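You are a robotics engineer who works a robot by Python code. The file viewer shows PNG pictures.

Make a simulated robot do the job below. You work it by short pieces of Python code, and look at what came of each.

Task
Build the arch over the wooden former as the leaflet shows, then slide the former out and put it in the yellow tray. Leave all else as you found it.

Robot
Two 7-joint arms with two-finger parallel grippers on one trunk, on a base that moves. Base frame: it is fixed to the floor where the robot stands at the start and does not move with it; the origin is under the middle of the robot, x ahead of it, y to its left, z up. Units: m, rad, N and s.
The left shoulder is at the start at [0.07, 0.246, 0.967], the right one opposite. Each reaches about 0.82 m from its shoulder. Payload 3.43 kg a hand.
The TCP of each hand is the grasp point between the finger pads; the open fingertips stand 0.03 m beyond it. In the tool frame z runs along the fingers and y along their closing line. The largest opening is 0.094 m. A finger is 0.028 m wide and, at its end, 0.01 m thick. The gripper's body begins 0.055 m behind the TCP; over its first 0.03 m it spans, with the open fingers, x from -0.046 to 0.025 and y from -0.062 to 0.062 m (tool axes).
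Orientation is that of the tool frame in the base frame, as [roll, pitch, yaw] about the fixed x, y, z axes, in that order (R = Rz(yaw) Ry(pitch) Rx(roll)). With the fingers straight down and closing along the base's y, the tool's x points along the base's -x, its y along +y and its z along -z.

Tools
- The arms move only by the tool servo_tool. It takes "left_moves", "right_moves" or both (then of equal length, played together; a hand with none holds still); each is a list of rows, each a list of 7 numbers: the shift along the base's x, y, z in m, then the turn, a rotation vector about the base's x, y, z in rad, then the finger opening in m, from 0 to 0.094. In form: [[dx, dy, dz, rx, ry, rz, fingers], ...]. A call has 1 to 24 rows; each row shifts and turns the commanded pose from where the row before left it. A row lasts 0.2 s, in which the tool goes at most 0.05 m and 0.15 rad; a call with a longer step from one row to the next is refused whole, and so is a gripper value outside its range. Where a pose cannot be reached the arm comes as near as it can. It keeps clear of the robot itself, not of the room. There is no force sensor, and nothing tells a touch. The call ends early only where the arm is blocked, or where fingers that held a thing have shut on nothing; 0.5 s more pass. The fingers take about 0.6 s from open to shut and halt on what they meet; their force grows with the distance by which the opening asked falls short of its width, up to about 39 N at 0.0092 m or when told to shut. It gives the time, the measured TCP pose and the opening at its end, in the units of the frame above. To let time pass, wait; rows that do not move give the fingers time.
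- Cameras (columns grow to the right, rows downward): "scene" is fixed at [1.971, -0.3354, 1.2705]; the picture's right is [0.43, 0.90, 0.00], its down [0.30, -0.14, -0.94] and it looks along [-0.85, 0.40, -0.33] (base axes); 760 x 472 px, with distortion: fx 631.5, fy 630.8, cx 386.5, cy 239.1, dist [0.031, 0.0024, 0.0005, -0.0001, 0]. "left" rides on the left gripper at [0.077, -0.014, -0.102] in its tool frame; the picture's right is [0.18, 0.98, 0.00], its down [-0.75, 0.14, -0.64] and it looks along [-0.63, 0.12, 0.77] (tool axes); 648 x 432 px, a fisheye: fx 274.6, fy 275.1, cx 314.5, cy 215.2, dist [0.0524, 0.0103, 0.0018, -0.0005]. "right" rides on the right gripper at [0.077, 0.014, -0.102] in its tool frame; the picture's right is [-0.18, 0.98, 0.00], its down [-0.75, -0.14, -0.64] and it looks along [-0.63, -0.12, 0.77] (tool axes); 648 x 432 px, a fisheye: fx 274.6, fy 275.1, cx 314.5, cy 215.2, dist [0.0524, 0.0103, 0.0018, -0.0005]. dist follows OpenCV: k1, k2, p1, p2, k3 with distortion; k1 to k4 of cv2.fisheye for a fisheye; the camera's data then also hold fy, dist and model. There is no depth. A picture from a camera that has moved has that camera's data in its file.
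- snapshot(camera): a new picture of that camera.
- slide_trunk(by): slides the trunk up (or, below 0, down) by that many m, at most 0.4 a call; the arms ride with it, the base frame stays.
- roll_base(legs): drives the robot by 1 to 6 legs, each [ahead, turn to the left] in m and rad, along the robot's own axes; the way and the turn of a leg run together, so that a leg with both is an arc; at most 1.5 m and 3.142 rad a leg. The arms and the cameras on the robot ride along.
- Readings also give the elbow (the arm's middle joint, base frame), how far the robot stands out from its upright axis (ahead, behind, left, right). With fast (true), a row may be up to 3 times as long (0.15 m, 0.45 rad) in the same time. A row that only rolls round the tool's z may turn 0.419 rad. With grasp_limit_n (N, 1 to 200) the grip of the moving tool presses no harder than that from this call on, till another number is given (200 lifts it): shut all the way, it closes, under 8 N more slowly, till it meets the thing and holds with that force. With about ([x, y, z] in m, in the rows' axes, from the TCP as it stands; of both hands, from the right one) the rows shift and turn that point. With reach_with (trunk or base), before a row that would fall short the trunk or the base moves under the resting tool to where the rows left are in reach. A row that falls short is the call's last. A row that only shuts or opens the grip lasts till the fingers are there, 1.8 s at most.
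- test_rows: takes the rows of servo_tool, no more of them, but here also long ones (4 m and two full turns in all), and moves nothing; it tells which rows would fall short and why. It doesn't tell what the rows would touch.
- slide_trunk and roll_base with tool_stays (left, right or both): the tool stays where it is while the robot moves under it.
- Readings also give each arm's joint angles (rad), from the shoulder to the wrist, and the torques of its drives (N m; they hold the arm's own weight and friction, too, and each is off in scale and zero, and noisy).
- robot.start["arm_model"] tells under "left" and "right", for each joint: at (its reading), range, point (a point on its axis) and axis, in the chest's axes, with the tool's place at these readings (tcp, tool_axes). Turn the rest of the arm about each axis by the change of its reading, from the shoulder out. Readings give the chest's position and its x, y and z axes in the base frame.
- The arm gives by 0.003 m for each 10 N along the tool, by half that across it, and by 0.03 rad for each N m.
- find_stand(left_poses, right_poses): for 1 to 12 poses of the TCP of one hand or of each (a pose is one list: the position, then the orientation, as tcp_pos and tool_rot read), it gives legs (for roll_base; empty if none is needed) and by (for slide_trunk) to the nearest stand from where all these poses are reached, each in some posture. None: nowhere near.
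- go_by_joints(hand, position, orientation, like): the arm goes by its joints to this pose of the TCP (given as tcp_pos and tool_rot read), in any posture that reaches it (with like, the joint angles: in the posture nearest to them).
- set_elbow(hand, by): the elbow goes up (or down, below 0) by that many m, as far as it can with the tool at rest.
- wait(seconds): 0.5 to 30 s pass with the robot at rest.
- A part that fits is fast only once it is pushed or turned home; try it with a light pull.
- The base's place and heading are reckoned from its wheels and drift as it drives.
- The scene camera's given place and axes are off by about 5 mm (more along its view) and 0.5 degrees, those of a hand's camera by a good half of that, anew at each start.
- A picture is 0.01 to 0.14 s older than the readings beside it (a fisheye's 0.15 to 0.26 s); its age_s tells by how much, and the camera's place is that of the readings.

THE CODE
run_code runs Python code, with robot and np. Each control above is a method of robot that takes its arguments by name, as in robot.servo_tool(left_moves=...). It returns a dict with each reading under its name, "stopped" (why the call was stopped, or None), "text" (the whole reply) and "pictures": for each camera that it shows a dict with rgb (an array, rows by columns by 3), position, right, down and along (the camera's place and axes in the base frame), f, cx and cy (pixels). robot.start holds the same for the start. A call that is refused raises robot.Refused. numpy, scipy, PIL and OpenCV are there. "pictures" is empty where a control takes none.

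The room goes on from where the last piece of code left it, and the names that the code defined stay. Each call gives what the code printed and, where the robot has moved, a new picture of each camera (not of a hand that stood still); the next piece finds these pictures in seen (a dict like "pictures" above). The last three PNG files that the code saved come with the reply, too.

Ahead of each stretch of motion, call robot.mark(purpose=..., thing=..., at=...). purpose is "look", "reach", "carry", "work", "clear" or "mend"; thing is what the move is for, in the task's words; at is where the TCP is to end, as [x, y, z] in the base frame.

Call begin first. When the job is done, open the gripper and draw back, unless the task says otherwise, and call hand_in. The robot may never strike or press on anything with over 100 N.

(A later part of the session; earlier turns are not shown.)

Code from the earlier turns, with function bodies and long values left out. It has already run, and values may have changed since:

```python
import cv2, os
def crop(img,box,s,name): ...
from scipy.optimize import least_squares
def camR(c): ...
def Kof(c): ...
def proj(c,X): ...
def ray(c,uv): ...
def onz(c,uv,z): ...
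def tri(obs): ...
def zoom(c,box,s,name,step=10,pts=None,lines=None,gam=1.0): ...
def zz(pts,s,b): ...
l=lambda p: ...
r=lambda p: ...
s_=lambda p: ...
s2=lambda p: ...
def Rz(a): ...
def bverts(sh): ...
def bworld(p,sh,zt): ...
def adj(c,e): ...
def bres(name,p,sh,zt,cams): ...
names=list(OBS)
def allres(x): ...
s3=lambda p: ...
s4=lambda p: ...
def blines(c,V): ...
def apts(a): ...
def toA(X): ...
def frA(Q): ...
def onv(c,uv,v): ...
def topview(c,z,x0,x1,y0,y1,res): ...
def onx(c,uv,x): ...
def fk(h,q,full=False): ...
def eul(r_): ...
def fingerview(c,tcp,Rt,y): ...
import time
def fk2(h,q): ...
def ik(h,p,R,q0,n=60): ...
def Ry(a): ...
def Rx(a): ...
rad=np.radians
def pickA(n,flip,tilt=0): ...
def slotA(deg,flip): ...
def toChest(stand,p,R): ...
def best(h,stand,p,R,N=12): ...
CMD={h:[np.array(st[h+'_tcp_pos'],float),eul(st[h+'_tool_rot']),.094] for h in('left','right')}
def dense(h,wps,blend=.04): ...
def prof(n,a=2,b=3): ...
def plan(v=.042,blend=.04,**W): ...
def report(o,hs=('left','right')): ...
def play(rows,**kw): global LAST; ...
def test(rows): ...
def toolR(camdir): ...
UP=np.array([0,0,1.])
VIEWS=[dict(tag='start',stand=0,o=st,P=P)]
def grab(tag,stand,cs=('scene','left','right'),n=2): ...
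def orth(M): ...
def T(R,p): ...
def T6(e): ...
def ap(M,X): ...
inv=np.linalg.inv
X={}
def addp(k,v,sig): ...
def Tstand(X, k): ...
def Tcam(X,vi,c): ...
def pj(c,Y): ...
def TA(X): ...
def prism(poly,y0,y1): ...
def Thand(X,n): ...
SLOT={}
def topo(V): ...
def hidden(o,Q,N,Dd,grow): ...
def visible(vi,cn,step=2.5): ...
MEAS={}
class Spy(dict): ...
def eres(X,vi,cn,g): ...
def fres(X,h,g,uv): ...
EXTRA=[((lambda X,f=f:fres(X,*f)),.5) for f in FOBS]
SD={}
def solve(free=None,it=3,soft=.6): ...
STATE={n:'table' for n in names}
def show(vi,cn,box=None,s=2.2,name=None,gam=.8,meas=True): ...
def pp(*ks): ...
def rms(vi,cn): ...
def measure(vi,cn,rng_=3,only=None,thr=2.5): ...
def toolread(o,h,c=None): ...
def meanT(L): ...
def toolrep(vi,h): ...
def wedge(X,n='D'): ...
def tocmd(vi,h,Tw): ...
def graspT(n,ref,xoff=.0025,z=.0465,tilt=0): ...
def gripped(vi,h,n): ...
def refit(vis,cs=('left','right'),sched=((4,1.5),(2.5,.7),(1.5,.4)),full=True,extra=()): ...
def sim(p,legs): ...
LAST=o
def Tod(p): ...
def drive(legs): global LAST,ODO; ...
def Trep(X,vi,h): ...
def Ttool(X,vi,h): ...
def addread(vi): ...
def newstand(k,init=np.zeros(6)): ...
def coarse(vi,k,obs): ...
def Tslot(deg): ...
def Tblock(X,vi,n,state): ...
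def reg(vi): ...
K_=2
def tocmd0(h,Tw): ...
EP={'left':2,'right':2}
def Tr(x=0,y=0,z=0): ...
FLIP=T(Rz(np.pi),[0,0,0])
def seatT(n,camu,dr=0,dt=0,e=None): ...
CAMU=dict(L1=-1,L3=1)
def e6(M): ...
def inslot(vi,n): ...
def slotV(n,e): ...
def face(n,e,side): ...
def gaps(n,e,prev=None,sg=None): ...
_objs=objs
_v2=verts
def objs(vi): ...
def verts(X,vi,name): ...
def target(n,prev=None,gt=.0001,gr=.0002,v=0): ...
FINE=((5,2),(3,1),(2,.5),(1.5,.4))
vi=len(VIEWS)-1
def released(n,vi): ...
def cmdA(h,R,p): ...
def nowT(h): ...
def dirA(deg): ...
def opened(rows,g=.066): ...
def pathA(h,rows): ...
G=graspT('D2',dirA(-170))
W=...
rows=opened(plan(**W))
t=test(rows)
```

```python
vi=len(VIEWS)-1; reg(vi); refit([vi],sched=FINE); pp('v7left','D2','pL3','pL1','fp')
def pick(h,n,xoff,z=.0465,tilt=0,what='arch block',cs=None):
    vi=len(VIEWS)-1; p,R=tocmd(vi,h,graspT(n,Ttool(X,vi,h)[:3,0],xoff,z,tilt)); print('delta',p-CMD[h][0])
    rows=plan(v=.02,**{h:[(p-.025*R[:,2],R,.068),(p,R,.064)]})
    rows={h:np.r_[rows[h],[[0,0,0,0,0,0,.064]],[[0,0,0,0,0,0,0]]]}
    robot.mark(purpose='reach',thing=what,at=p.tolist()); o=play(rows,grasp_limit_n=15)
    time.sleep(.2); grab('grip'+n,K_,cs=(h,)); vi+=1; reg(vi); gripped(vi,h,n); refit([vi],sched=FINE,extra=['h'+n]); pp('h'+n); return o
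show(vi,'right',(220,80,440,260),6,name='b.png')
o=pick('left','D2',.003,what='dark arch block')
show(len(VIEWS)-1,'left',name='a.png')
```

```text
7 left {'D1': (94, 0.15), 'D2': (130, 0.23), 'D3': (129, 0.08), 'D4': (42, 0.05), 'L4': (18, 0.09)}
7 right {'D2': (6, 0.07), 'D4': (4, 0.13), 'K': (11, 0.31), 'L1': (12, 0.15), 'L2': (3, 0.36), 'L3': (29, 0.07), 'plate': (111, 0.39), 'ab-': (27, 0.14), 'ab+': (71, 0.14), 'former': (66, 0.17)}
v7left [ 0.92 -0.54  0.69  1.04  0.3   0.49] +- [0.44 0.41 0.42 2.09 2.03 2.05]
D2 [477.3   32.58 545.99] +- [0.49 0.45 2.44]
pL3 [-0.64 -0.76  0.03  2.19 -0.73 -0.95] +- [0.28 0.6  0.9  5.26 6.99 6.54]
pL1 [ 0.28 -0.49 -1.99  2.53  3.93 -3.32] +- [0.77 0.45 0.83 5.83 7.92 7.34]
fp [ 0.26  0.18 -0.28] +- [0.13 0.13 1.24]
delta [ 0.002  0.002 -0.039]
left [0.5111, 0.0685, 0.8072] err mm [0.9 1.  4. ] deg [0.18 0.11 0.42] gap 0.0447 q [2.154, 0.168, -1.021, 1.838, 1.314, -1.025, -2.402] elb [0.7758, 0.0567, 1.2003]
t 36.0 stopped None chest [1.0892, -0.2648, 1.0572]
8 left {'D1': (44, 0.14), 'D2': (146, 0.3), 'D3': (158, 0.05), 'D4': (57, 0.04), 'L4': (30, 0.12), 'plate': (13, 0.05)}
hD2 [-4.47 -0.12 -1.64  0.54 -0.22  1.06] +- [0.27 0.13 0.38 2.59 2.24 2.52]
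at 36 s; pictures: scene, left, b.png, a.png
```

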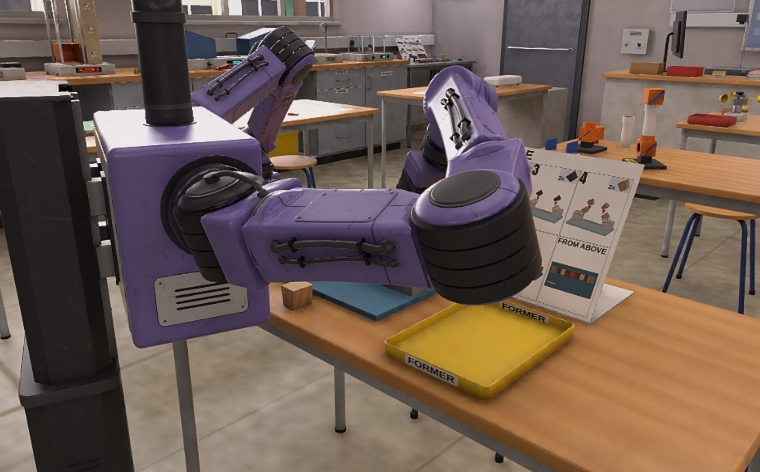

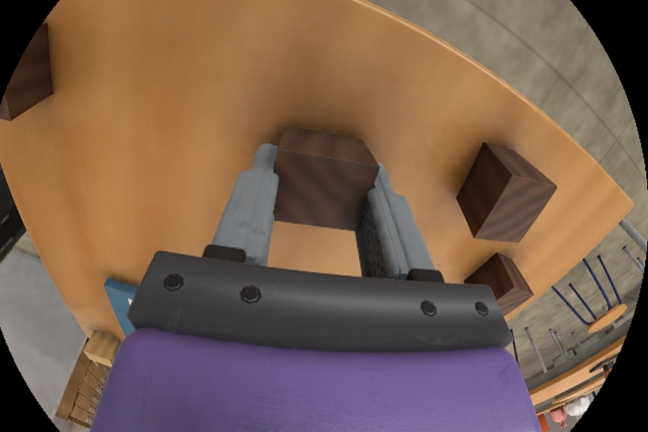

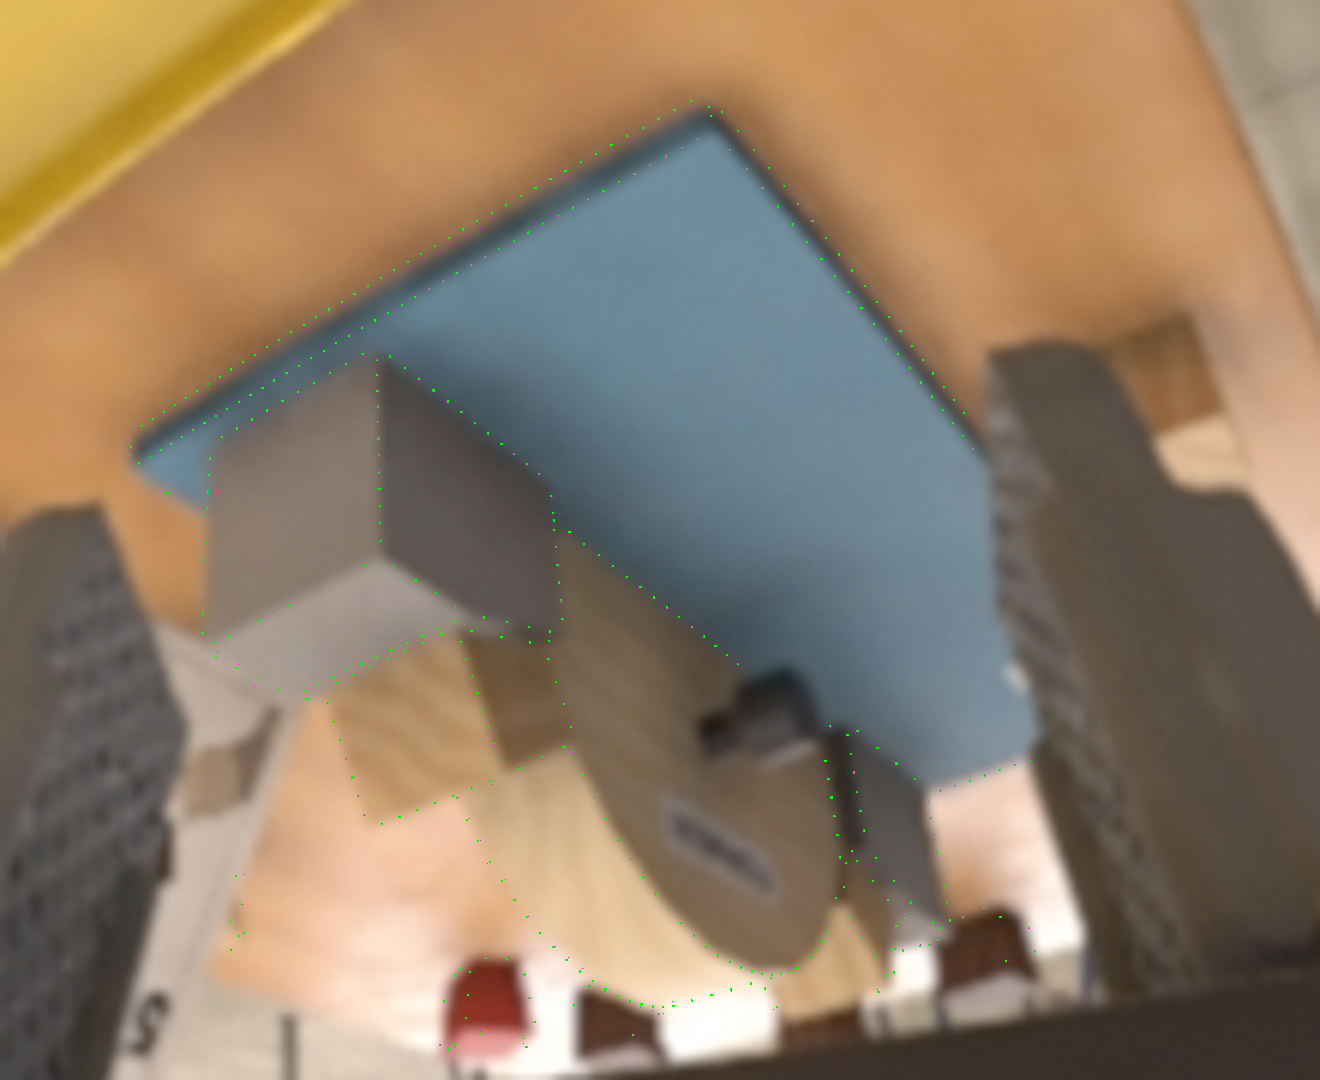

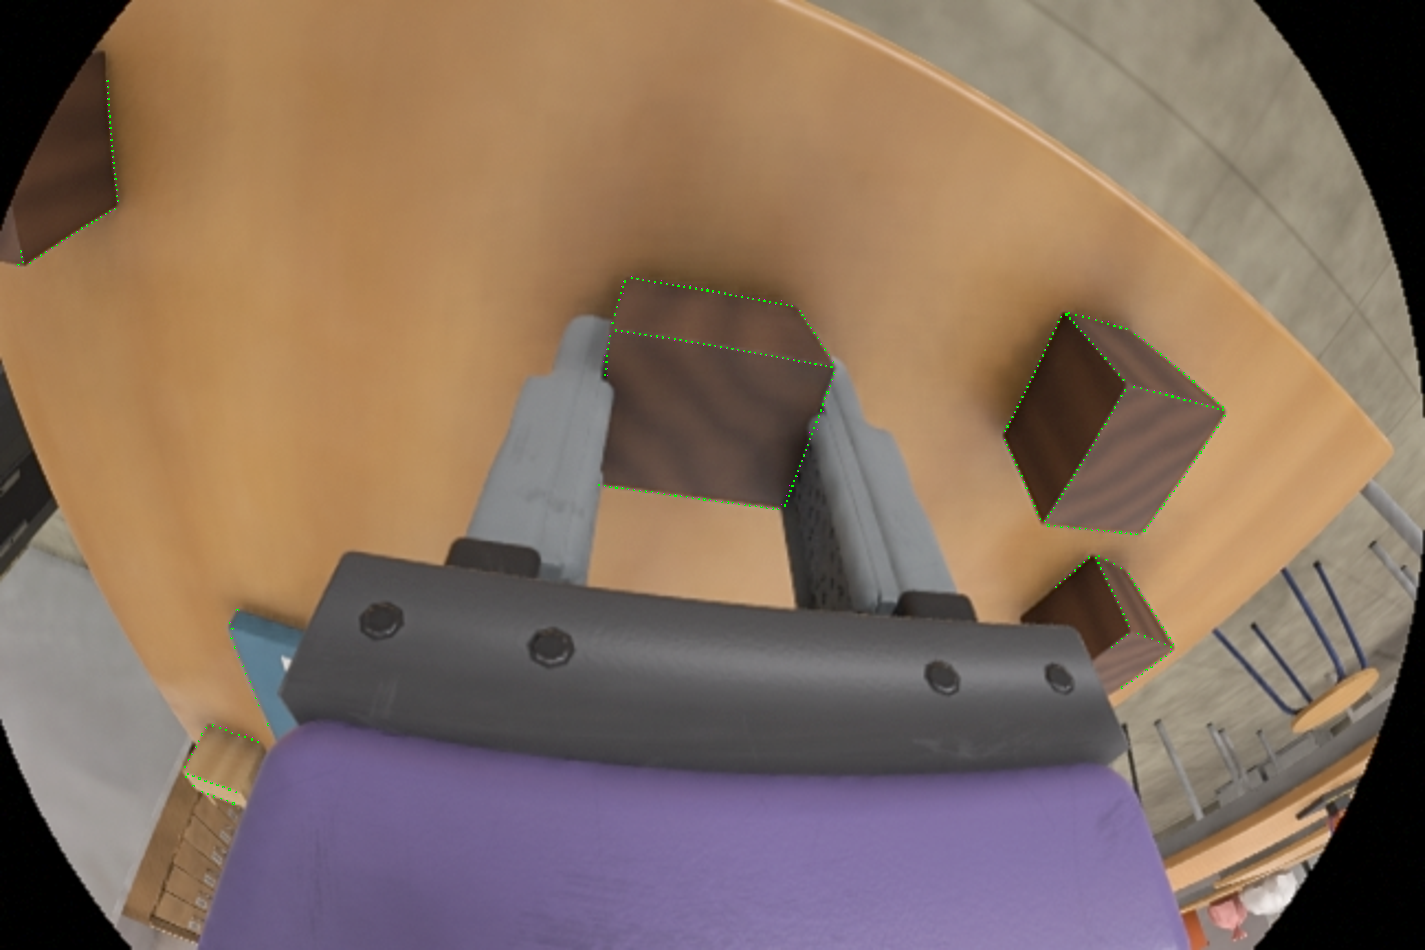

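```python
addp('g0',[.0002],.0002); PREV={'L1':None,'L3':None}
def contact(n):
    key=STATE[n]; pv=PREV[n]; pk=STATE[pv] if pv else None; sg=np.sign(SLOT[n])
    def f(X):
        X['ab'];X['sh']
        if pv is None:
            ai,ao,ad,h1,h2,us=X['ab']; F=np.array([[sg*ai,-ad,h1],[sg*us,-ad,h2],[sg*us,ad,h2]])
        else: F=face(pv,X[pk],-sg)
        N=np.cross(F[1]-F[0],F[2]-F[0]); N*=np.sign(N[2])/np.linalg.norm(N)
        return (face(n,X[key],sg)-F[0])@N-X['g0'][0]
    EXTRA.append((f,.0002))
contact('L1');contact('L3')
def boxpts(x0,x1,y0,y1,z0,z1,n=4): return np.array(np.meshgrid(np.linspace(x0,x1,n),np.linspace(y0,y1,n),np.linspace(z0,z1,n))).reshape(3,-1).T
def handpts(h,g):
    cy=-.014 if h=='left' else .014
    return np.r_[boxpts(-.014,.014,g/2,g/2+.012,0,.03),boxpts(-.014,.014,-g/2-.012,-g/2,0,.03),boxpts(-.016,.016,g/2,g/2+.02,-.055,.005),boxpts(-.016,.016,-g/2-.02,-g/2,-.055,.005),
                 boxpts(-.046,.025,-.064,.064,-.125,-.055,7),boxpts(.055,.112,cy-.024,cy+.024,-.14,-.086),boxpts(-.045,.045,-.045,.045,-.24,-.125,5)]
def clearance(h,rows,skip=()):
    VIEWS.append(dict(state=dict(STATE),P={})); 
    G={n:topo(verts(X,-1,n))[1:] for n in objs(-1) if STATE.get(n) not in('left','right') and n not in skip}; VIEWS.pop()
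    held=[n for n in names if STATE[n]==h]; Tt=nowT(h); out=[]
    for w in rows[h]:
        m=(9,'')
        for k in range(3):
            Tt=T(cv2.Rodrigues(w[3:6]/3)[0]@Tt[:3,:3],Tt[:3,3]+w[:3]/3); Q=handpts(h,max(w[6],.045 if held else 0))
            if held:
                b=boxpts(-1,1,-.0224,.0224,0,.0414,5); b[:,0]*=.0139+b[:,2]*.14; Q=np.r_[Q,ap(Thand(X,held[0]),b)]
            Q=ap(Tt,Q); m=min([m]+[(float((Q@N.T-D).max(1).min()),n) for n,(N,D) in G.items()])
        out.append('%s:%.0f'%(m[1],m[0]*1e3))
    print(h,'clearance',' '.join(out)); return min(float(s.split(':')[1]) for s in out)
def status(vi,n):
    e=inslot(vi,n); print(n,'in slot',(e*1e3).round(2),'gaps',[(g*1e3).round(2) for g in gaps(n,e,PREV[n])])
def placed():
    for n in SLOT:
        if STATE[n][0]=='p' and SLOT[n]: e=X[STATE[n]]; print(n,SLOT[n],(e*1e3).round(2),'sd',(SD[STATE[n]][:3]*1e3).round(2),'gaps',[(g*1e3).round(2) for g in gaps(n,e,PREV[n])])
def look(tag,cs=('left','right'),extra=()):
    time.sleep(.4); grab(tag,K_,cs=cs); vi=len(VIEWS)-1; reg(vi); refit([vi],cs=cs,sched=FINE,extra=extra); return vi
n='D2'; SLOT[n]=-48; CAMU[n]=-1; PREV[n]='L1'
rows=plan(left=[(CMD['left'][0]+.07*UP,CMD['left'][1],0),(*tocmd0('left',seatT(n,-1,.065,.022)),0),(*tocmd0('left',seatT(n,-1,.006,.007)),0)])
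t=test(rows); c=clearance('left',rows)
if 'every row' in t['text'] and c>=4:
    robot.mark(purpose='carry',thing='dark arch block',at=tocmd0('left',seatT(n,-1))[0].tolist())
    o=play(rows); vi=look('preplaceD2',extra=['pL1']); placed(); status(vi,n); pp('g0','fs','fp')
    show(vi,'left',(140,0,520,260),3.8,name='a.png',gam=.6);show(vi,'right',(220,120,440,260),6,name='b.png')
```

```text
13 rows: every row is in reach
left clearance D3:45 D3:45 D3:50 D3:59 D3:68 ab-:67 ab-:43 ab-:40 L1:34 L1:22 L1:18 L1:10 L1:6
left [0.7684, 0.1329, 0.9013] err mm [0.1 1.9 0.9] deg [-0.24 -0.41  0.54] gap 0.0448 q [2.646, 0.11, -0.686, 2.166, 1.525, -1.484, -2.253] elb [0.7978, -0.0317, 1.2958]
t 39.1 stopped None chest [1.089, -0.2647, 1.0572]
9 left {'D2': (116, 0.22), 'L1': (143, 0.11), 'L2': (53, 0.08), 'L4': (90, 0.13), 'plate': (66, 0.04), 'ab-': (108, 0.27)}
9 right {'D2': (6, 0.29), 'D4': (4, 0.2), 'K': (10, 0.25), 'L1': (6, 0.13), 'L2': (3, 0.42), 'L3': (29, 0.08), 'plate': (108, 0.32), 'ab-': (28, 0.15), 'ab+': (72, 0.15), 'former': (63, 0.19)}
L1 -64 [ 0.55 -0.33 -1.84  1.91  1.15 -0.77] sd [0.14 0.1  0.24] gaps [array([0.23, 0.22, 0.27, 0.28]), array([-0.83, -0.76])]
L3 64 [-0.49 -0.21 -0.84  1.86 -1.75 -1.15] sd [0.15 0.44 0.65] gaps [array([0.34, 0.35, 0.31, 0.3 ]), array([-0.33, -0.25])]
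D2 in slot [ 6.21  0.65  7.49 -5.11 -3.63 -0.07] gaps [array([7.04, 6.92, 6.87, 6.99]), array([8.68, 8.48])]
g0 [0.28] +- [0.11]
fs [99.41 33.13 20.07 95.5 ] +- [0.16 0.19 0.1  5.  ]
fp [ 0.28  0.18 -0.16] +- [0.13 0.12 1.18]
at 39 s; pictures: scene, left, a.png, b.png
```

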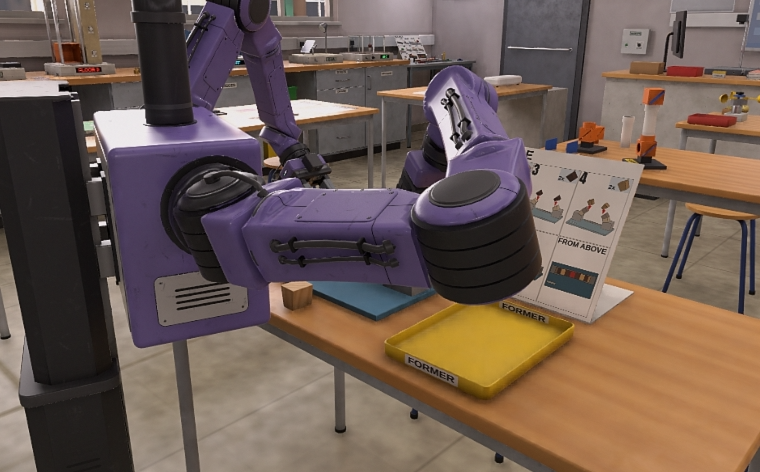

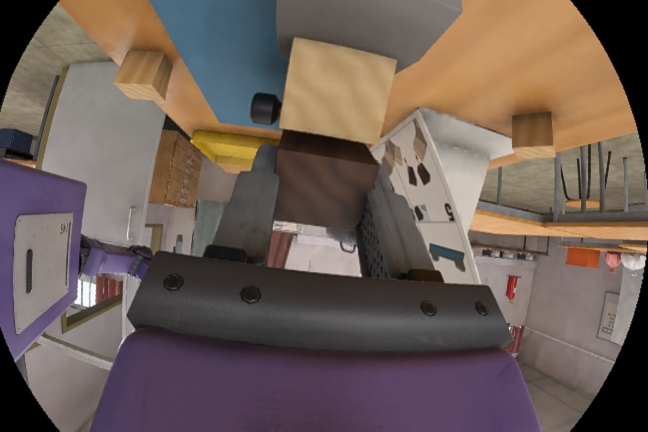

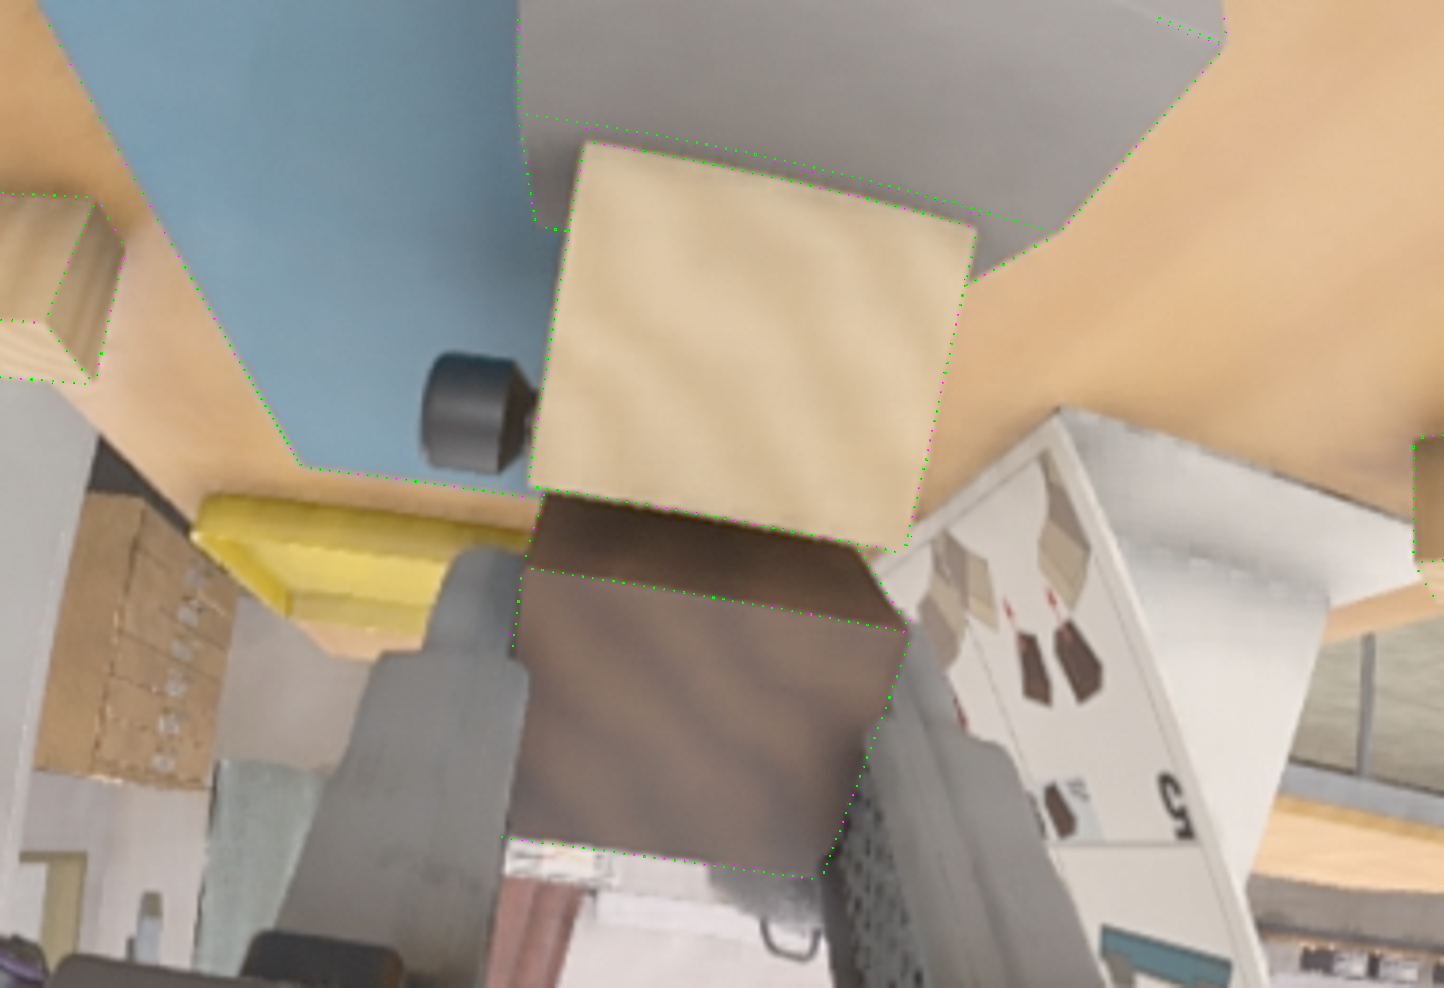

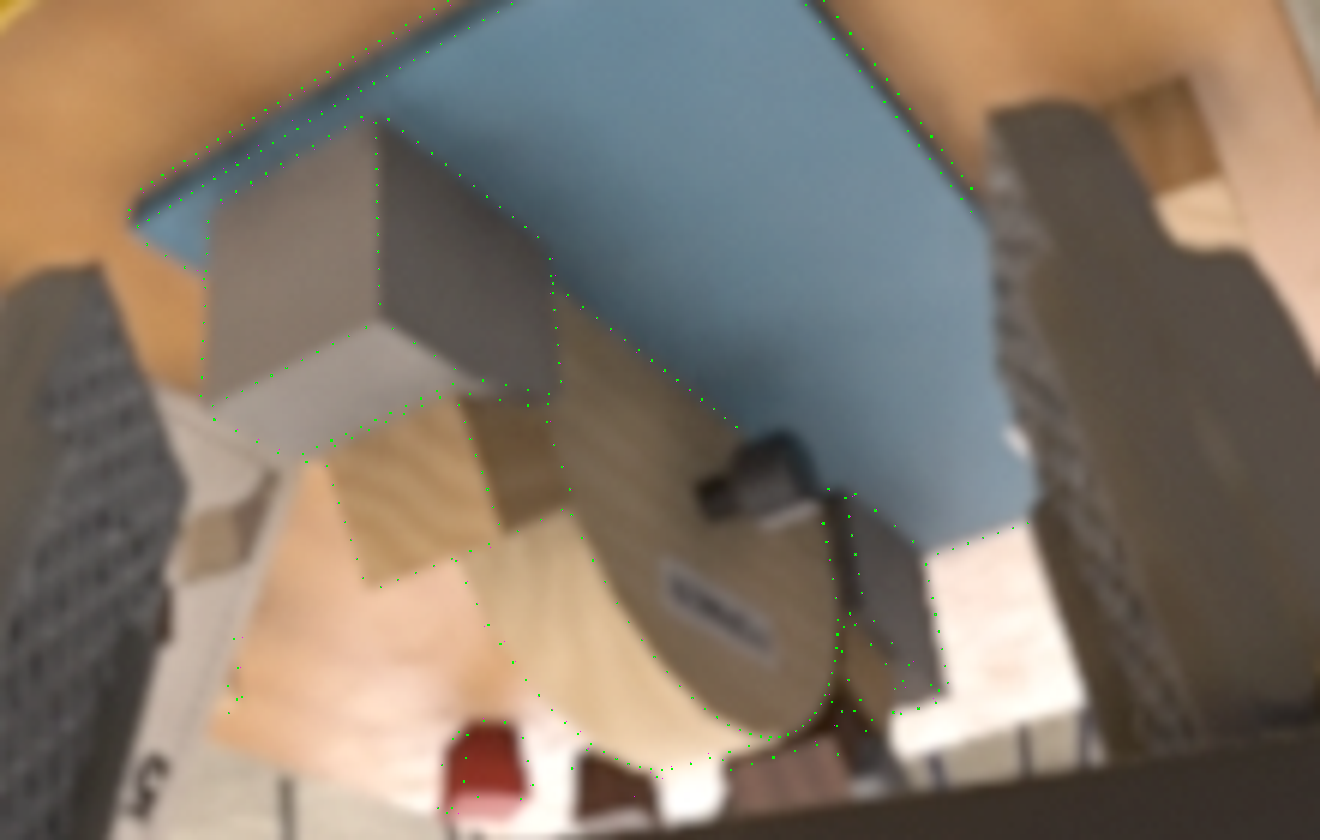

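```python
def seat(h,n,what,gr=0,gt=None,v=0,cs=None):
    vi=len(VIEWS)-1; e=target(n,PREV[n],gt=X['g0'][0] if gt is None else gt,gr=gr,v=v); print('target',e*1e3)
    W={h:[(*tocmd(vi,h,seatT(n,CAMU[n],.0012,.002,e=e)),0),(*tocmd(vi,h,seatT(n,CAMU[n],e=e)),0)]}
    robot.mark(purpose='carry',thing=what,at=W[h][-1][0].tolist()); o=play(plan(v=.005,**W))
    vi=look('seat'+n,cs=cs or (h,)); placed(); status(vi,n); return vi
vi=seat('left','D2','dark arch block',gr=.0002)
show(vi,'left',(140,0,520,260),3.8,name='a.png',gam=.6)
```

```text
target [ 0.6382  0.     -0.9139  0.     -0.808   0.    ]
left [0.7671, 0.1314, 0.8938] err mm [-3.8  0.3  3.2] deg [-0.   -0.26  0.72] gap 0.0448 q [2.63, 0.117, -0.675, 2.173, 1.536, -1.457, -2.285] elb [0.7964, -0.0278, 1.2938]
t 39.9 stopped None chest [1.0891, -0.2654, 1.0564]
10 left {'D2': (61, 0.3), 'L1': (111, 0.09), 'L2': (53, 0.11), 'L4': (91, 0.15), 'plate': (68, 0.06), 'ab-': (137, 0.28)}
L1 -64 [ 0.56 -0.34 -1.8   2.41  1.02 -0.38] sd [0.13 0.1  0.22] gaps [array([0.29, 0.28, 0.31, 0.32]), array([-0.79, -0.7 ])]
L3 64 [-0.48 -0.23 -0.8   1.8  -1.53 -1.11] sd [0.15 0.44 0.64] gaps [array([0.37, 0.39, 0.35, 0.34]), array([-0.29, -0.22])]
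D2 in slot [ 1.41  0.18 -1.16  3.79  1.07  0.08] gaps [array([0.96, 1.05, 1.07, 0.98]), array([-0.11,  0.04])]
at 40 s; pictures: scene, left, a.png
```

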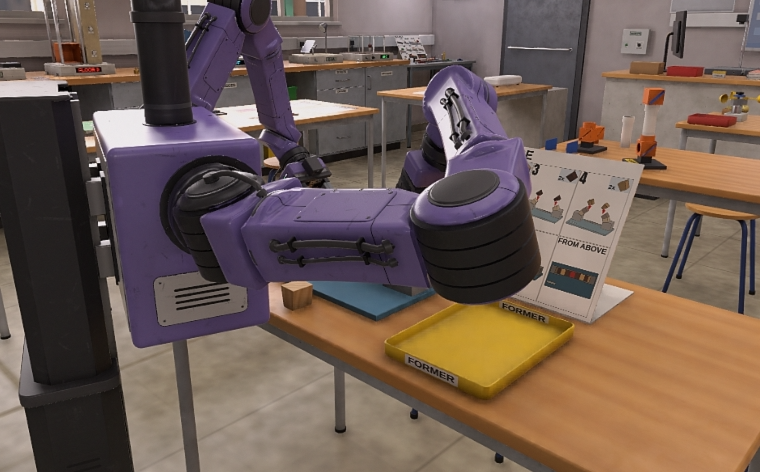

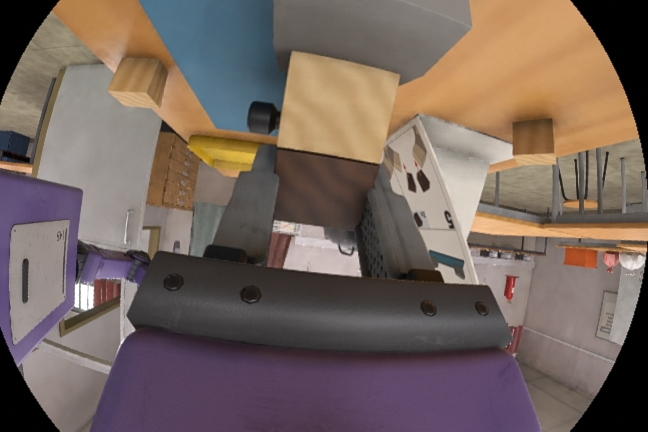

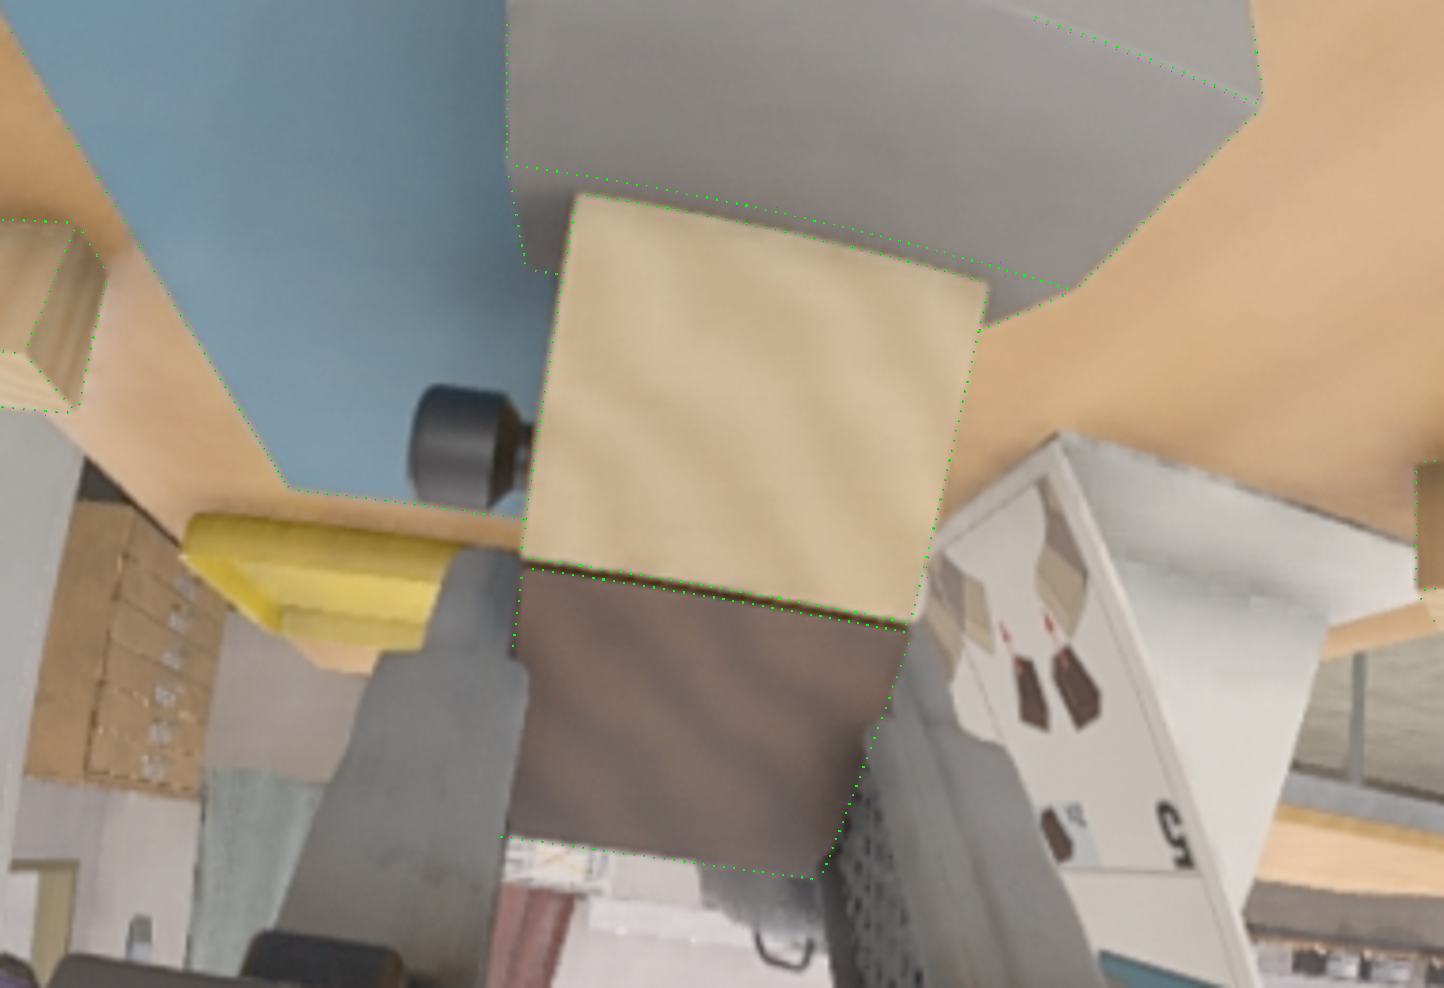

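```python
def letgo(h,n,what,dt=0,dr=0,dv=0,g=.066,cs=('left','right')):
    vi=len(VIEWS)-1; d=np.array([-np.sign(SLOT[n])*dt,dv,dr]); dw=(inv(Tstand(X,K_))@TA(X)@Tslot(SLOT[n]))[:3,:3]@d
    rows=[[0,0,0,0,0,0,g]]
    if np.abs(d).max()>0: rows=[[*dw,0,0,0,0],[0]*7]+rows
    robot.mark(purpose='clear',thing=what,at=(CMD[h][0]+dw).tolist())
    e=inslot(vi,n); e[:3]+=d; addp('p'+n,e,[.001,.001,.0012,.006,.008,.008]); STATE[n]='p'+n
    if SLOT[n]: contact(n)
    o=play({h:np.array(rows,float)}); vi=look('open'+n,cs=cs,extra=['p'+n]); placed(); return vi
vi=letgo('left','D2','dark arch block',dt=-.0007)
show(vi,'left',(140,0,520,260),3.8,name='a.png',gam=.6)
G=graspT('D1',dirA(-87),-.003)
rows=plan(left=[(*tocmd0('left',seatT('D2',-1,.05,.004)),.068),(*tocmd0('left',Tr(0,0,.08)@G),.07),(*tocmd0('left',Tr(0,0,.04)@G),.07)])
t=test(rows); c=clearance('left',rows)
if 'every row' in t['text'] and c>=4:
    robot.mark(purpose='reach',thing='dark arch block',at=tocmd0('left',G)[0].tolist())
    o=play(rows); vi=look('preD1')
```

```text
left [0.7704, 0.1315, 0.894] err mm [-0.1  0.5  3.9] deg [-0.   -0.26  0.72] gap 0.0665 q [2.627, 0.12, -0.674, 2.173, 1.538, -1.454, -2.292] elb [0.7916, -0.028, 1.295]
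t 40.9 stopped None chest [1.0901, -0.2649, 1.0572]
11 left {'D2': (83, 0.16), 'L1': (112, 0.12), 'L2': (53, 0.11), 'L4': (91, 0.13), 'plate': (56, 0.05), 'ab-': (146, 0.25)}
11 right {'D2': (6, 0.07), 'K': (11, 0.28), 'L1': (6, 0.13), 'L2': (3, 0.43), 'L3': (29, 0.05), 'plate': (107, 0.28), 'ab-': (22, 0.16), 'ab+': (72, 0.15), 'former': (60, 0.18)}
L1 -64 [ 0.52 -0.34 -1.74  3.03  3.05  0.25] sd [0.11 0.09 0.2 ] gaps [array([0.26, 0.34, 0.35, 0.26]), array([-0.83, -0.7 ])]
L3 64 [-0.45 -0.07 -0.94  2.4  -1.66 -1.23] sd [0.14 0.4  0.59] gaps [array([0.35, 0.37, 0.33, 0.31]), array([-0.5 , -0.41])]
D2 -48 [ 0.58 -0.53 -1.31  4.03  1.48  0.78] sd [0.17 0.1  0.23] gaps [array([0.21, 0.21, 0.24, 0.23]), array([-0.35, -0.19])]
19 rows: every row is in reach
left clearance D2:10 D2:10 L1:18 L1:30 L1:38 ab-:44 ab-:47 ab-:53 ab-:56 ab-:57 D1:63 D1:61 D1:59 D1:58 D1:57 D1:56 D1:44 D1:24 D1:14
left [0.5587, -0.1255, 0.8442] err mm [-0.1 -0.9  1.3] deg [0.27 0.33 0.49] gap 0.0693 q [2.309, 0.152, -1.381, 2.367, 1.454, -1.021, -1.627] elb [0.7779, 0.0239, 1.2431]
t 45.4 stopped None chest [1.0899, -0.2647, 1.0569]
12 left {'D1': (128, 0.16), 'D2': (13, 0.18), 'L1': (38, 0.1), 'L2': (24, 0.08), 'plate': (112, 0.99), 'ab-': (109, 0.16), 'former': (11, 0.12)}
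12 right {'D2': (8, 0.06), 'D4': (4, 0.3), 'K': (11, 0.23), 'L1': (8, 0.07), 'L3': (29, 0.08), 'plate': (110, 0.49), 'ab-': (29, 0.13), 'ab+': (72, 0.13), 'former': (62, 0.23)}
at 45 s; pictures: scene, left, a.png
```

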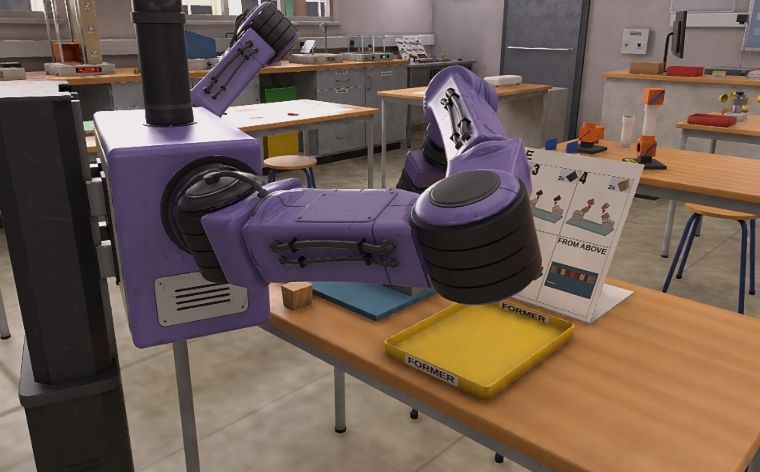

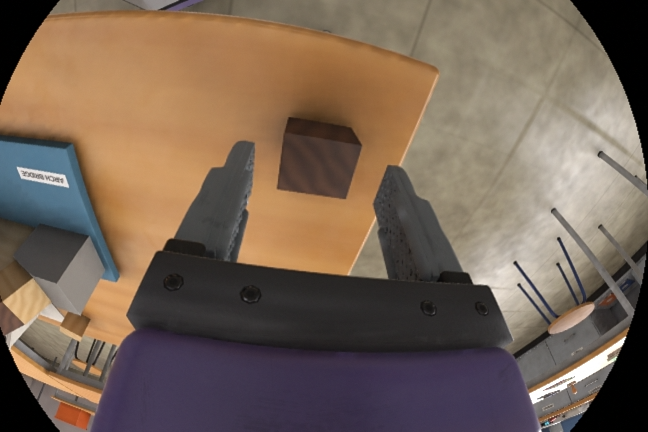

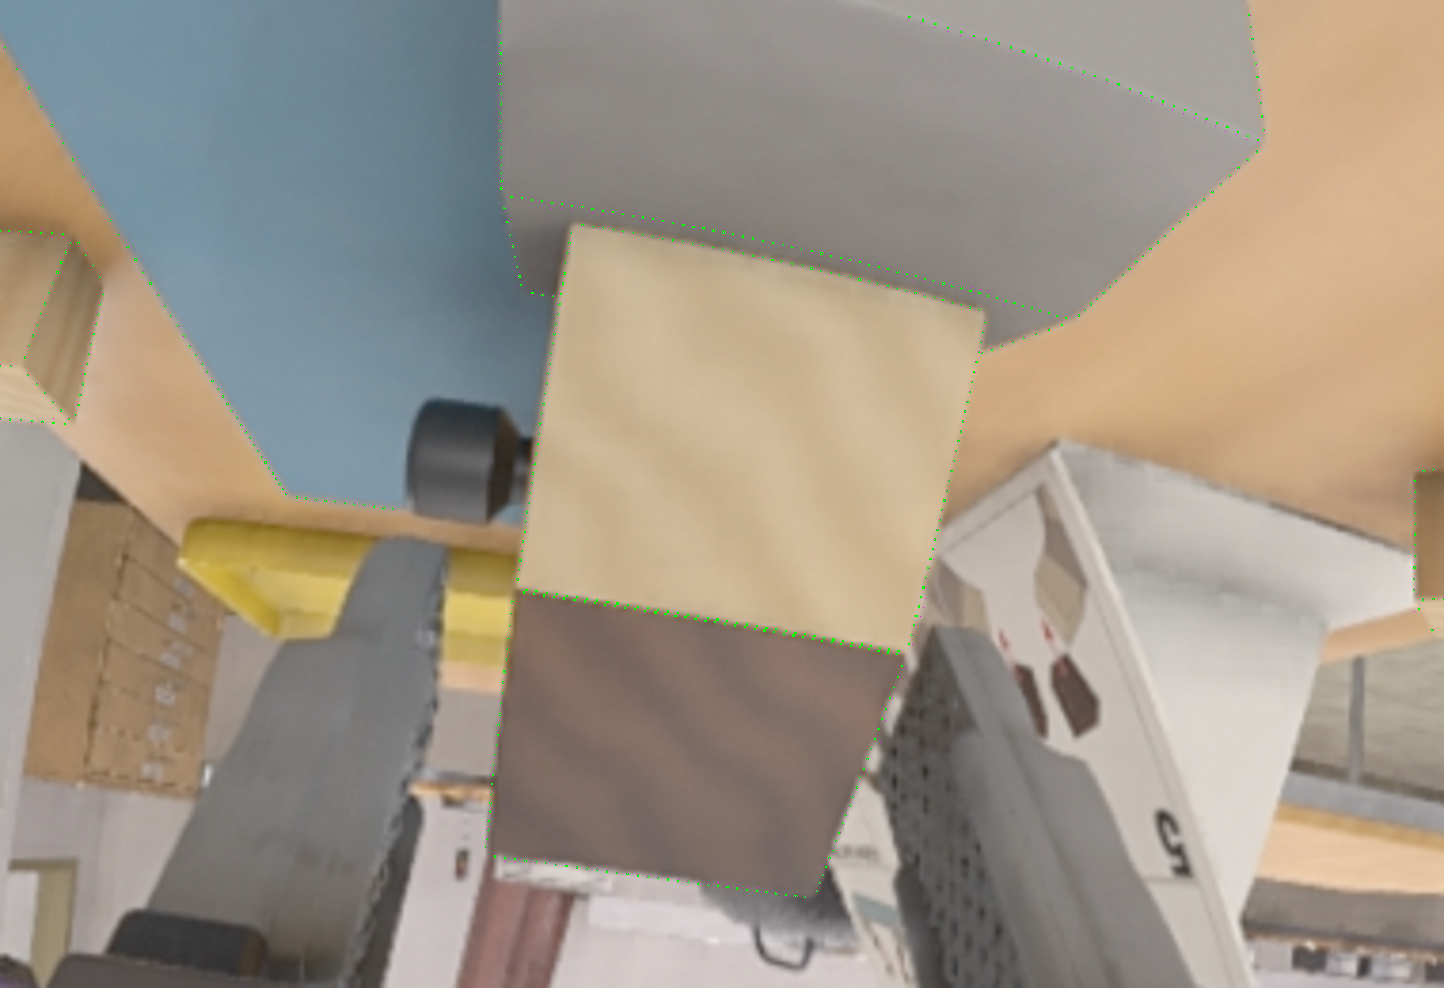

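```python
for i,V in enumerate(VIEWS):
    print(i,V['tag'],V['o']['time'],'v',(X['v%dleft'%i]*1e3).round(1),'fit-read',(e6(inv(toolrep(i,'left'))@Trep(X,i,'left'))*1e3).round(1),V['P']['left']['age_s'])
show(12,'left',(0,100,200,380),5,name='a.png')
o=pick('left','D1',-.003,what='dark arch block')
```

```text
0 start 0.0 v [-0.1 -0.1  1.2 -1.7  1.4  1.3] fit-read [ 0.1  0.5  0.1 -1.7  1.6 -0.4] 0.232
1 pre1 3.3 v [ 0.2 -0.2 -0.9  2.6 -0.4  0.2] fit-read [-0.1 -0.9 -1.7 -1.   0.1 -0.6] 0.258
2 grip1 6.1 v [-0.1  0.2 -0.4 -1.  -0.9 -1.8] fit-read [-0.   0.5  0.5 -2.1  1.4 -0.5] 0.228
3 arrive 23.8 v [ 0.1  0.1 -0.1 -1.  -0.5 -1.1] fit-read [-0.6  0.1  0.4 -1.6 -0.9  2.3] 0.237
4 stand 25.6 v [-0.1 -0.9  0.7 -1.   0.5  3.1] fit-read [ 1.1 -2.1 -1.5 -2.2 -0.3  4.2] 0.236
5 preplace1 28.3 v [-0.8  0.6 -0.4  0.7 -1.  -2.2] fit-read [-0.8  0.3 -0.4  1.2 -1.7  0.3] 0.243
6 seat1 29.5 v [-1.3  0.3  0.5 -2.7  1.3 -1. ] fit-read [ 1.  -0.2  0.5  0.4  2.  -0.2] 0.257
7 preD2 33.4 v [ 0.7 -0.7  0.4  0.6  1.4  0.9] fit-read [ 0.4  0.3  0.6  2.3 -0.1  0.7] 0.231
8 gripD2 36.0 v [-1.  -0.1  0.3  0.3  3.1  1.5] fit-read [-0.2  0.6  1.8 -1.2  0.8  1.3] 0.259
9 preplaceD2 39.1 v [ 0.3  0.6 -1.4  3.8 -1.4 -1. ] fit-read [-0.1  0.5 -2.4  1.6  0.3  2.1] 0.235
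10 seatD2 39.9 v [-0.5  0.7 -1.2  0.3  0.3 -2.1] fit-read [-1.2  0.9  1.   2.7  1.2  0.3] 0.25
11 openD2 40.9 v [ 1.8  0.5  0.7 -1.6 -1.9 -1.5] fit-read [ 2.5  0.4  0.9  0.8 -0.8  0. ] 0.247
12 preD1 45.4 v [ 1.  -0.3  0.6 -1.2 -2.7  1.1] fit-read [-0.6  0.6  0.  -2.5  0.3  2.3] 0.237
delta [-0.0008  0.001  -0.0394]
left [0.5578, -0.1233, 0.8068] err mm [-0.2  0.3  3.2] deg [0.01 0.25 0.36] gap 0.0445 q [2.288, 0.26, -1.278, 2.335, 1.52, -0.908, -1.721] elb [0.7492, 0.0259, 1.2267]
t 48.0 stopped None chest [1.0903, -0.2648, 1.057]
13 left {'D1': (134, 0.19), 'L1': (16, 0.1), 'L2': (22, 0.11), 'plate': (135, 1.26), 'ab-': (122, 0.15), 'former': (3, 0.71)}
hD1 [ 2.48 -0.32 -1.61  3.13 -3.02  1.7 ] +- [0.25 0.12 0.36 2.53 2.28 2.61]
at 48 s; pictures: scene, left, a.png
```

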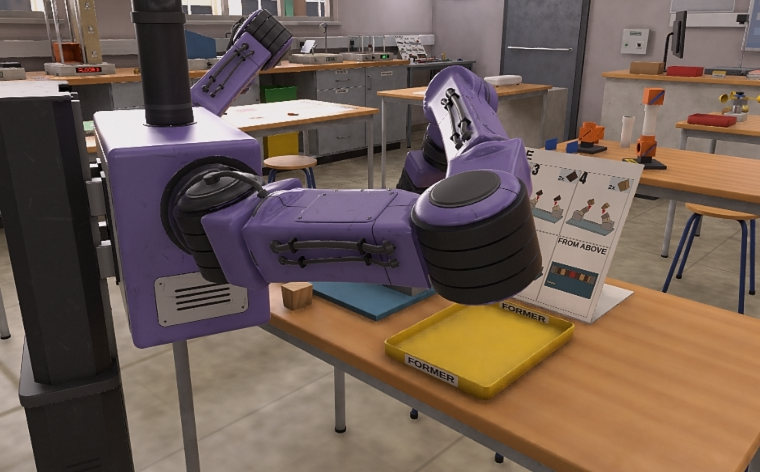

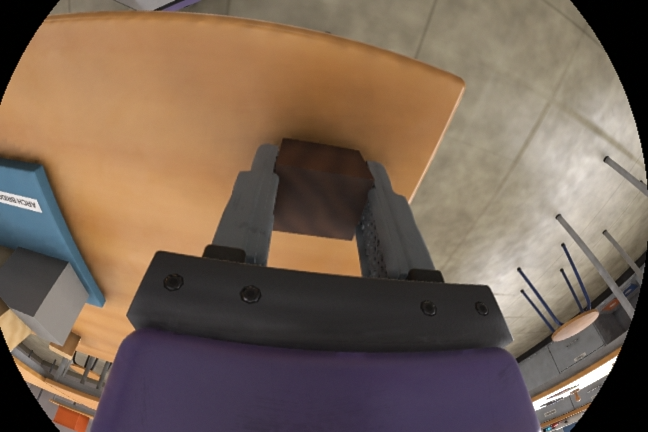

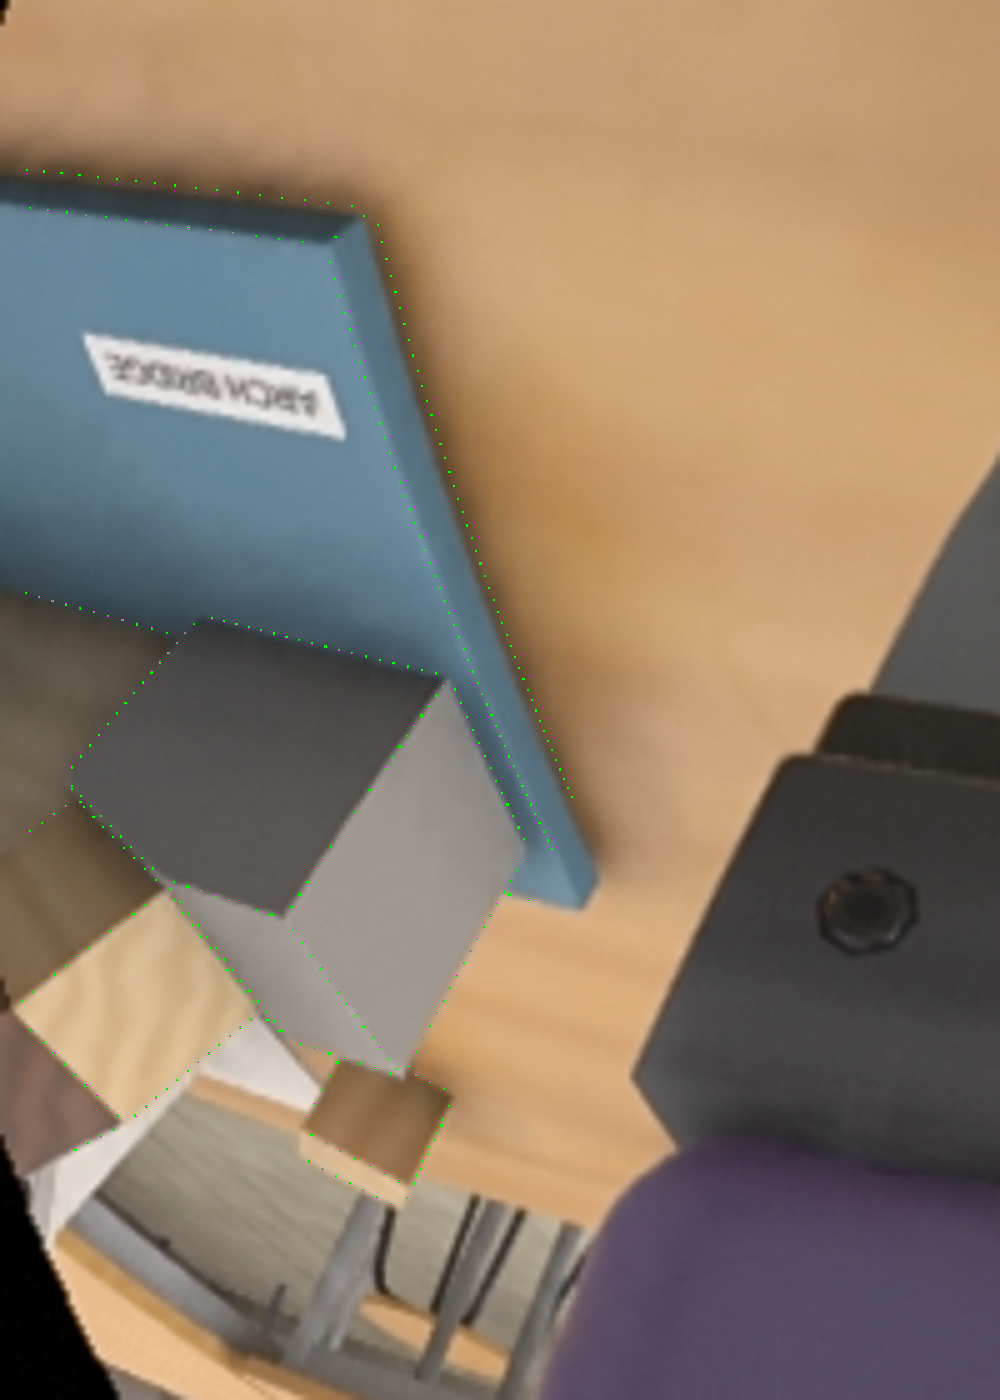

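```python
addp('pb',[.002],.003); _v3=verts
def verts(X,vi,name):
    if name=='plate':
        pu,v0,v1,pt=X['plate']; b=X['pb'][0]; return ap(TA(X),prism([(-pu,b),(pu,b),(pu,pt),(-pu,pt)],v0,v1))
    return _v3(X,vi,name)
def look(tag,cs=('left','right'),extra=(),wait=0):
    global LAST
    if wait: LAST=robot.wait(seconds=wait); report(LAST,cs[:1])
    grab(tag,K_,cs=cs); vi=len(VIEWS)-1; reg(vi); refit([vi],cs=cs,sched=FINE,extra=extra); return vi
def seat(h,n,what,gr=0,gt=None,v=0,cs=('left','right')):
    vi=len(VIEWS)-1; e=target(n,PREV[n],gt=X['g0'][0] if gt is None else gt,gr=gr,v=v); print('target',e*1e3)
    W={h:[(*tocmd(vi,h,seatT(n,CAMU[n],.0012,.002,e=e)),0),(*tocmd(vi,h,seatT(n,CAMU[n],e=e)),0)]}
    robot.mark(purpose='carry',thing=what,at=W[h][-1][0].tolist()); o=play(plan(v=.005,**W))
    vi=look('seat'+n,cs=cs,wait=.5); placed(); status(vi,n); pp('v%d%s'%(vi-1,h),'v%d%s'%(vi,h)); return vi
def remeasure():
    for k in list(MEAS): measure(*k,1.5)
    solve(soft=.4)
remeasure(); pp('pb','plate','zt','sh','ab','fs','fp','g0'); placed()
n='D1'; SLOT[n]=48; CAMU[n]=-1; PREV[n]='L3'
rows=plan(v=.047,blend=.07,left=[(CMD['left'][0]+.06*UP,CMD['left'][1],0),(*cmdA('left',toolR(rad(-130)),[-.2,-.02,.235]),0),(*cmdA('left',Ry(rad(35))@toolR(rad(-175)),[.1,0,.235]),0),(*tocmd0('left',seatT(n,-1,.03,.025)),0),(*tocmd0('left',seatT(n,-1,.006,.007)),0)])
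t=test(rows); c=clearance('left',rows)
if 'every row' in t['text'] and c>=4 and len(rows['left'])<=24:
    robot.mark(purpose='carry',thing='dark arch block',at=tocmd0('left',seatT(n,-1))[0].tolist())
    o=play(rows); vi=look('preplaceD1',extra=['pL3'],wait=.5); placed(); status(vi,n); pp('g0','fs','fp')
    show(vi,'left',(140,0,520,280),3.8,name='a.png',gam=.6);show(vi,'right',(220,120,440,260),6,name='b.png')
```

```text
pb [2.32] +- [0.12]
plate [ 179.57 -134.57   54.24   13.5 ] +- [0.14 0.11 0.07 0.09]
zt [759.11] +- [0.46]
sh [39.04 27.58 44.78 41.39] +- [0.07 0.09 0.07 0.1 ]
ab [ 95.55 171.85  29.82  64.86  78.97 138.63] +- [0.13 0.14 0.03 0.13 0.11 0.18]
fs [99.5  33.03 19.94 95.5 ] +- [0.14 0.16 0.1  5.  ]
fp [0.24 0.05 0.3 ] +- [0.12 0.11 1.07]
g0 [0.26] +- [0.09]
L1 -64 [ 0.49 -0.4  -1.6   1.    1.89  0.26] sd [0.11 0.07 0.15] gaps [array([0.29, 0.36, 0.36, 0.28]), array([-0.65, -0.61])]
L3 64 [-0.41 -0.06 -1.04  3.07 -1.15 -0.66] sd [0.13 0.38 0.55] gaps [array([0.3 , 0.34, 0.33, 0.29]), array([-0.57, -0.45])]
D2 -48 [ 0.48 -0.56 -1.46  2.5  -6.28  0.56] sd [0.14 0.09 0.18] gaps [array([0.27, 0.04, 0.05, 0.27]), array([-0.45, -0.35])]
19 rows: left hand would fall short: row 9, 10, 11, 12, 13, 14, 15, 16 (row 9: the arm would meet the robot's body; short by 0.029 m and 0.087 rad; another posture of the arm reaches the last pose; with reach_with the robot looks for a place from which the rows are in reach)
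left clearance plate:145 plate:143 ab-:127 ab-:114 ab-:83 ab-:65 ab-:70 L1:74 L1:50 D2:31 D2:30 D2:35 former:51 former:54 former:63 L3:48 L3:28 L3:12 L3:4
at 48 s; pictures: scene
```

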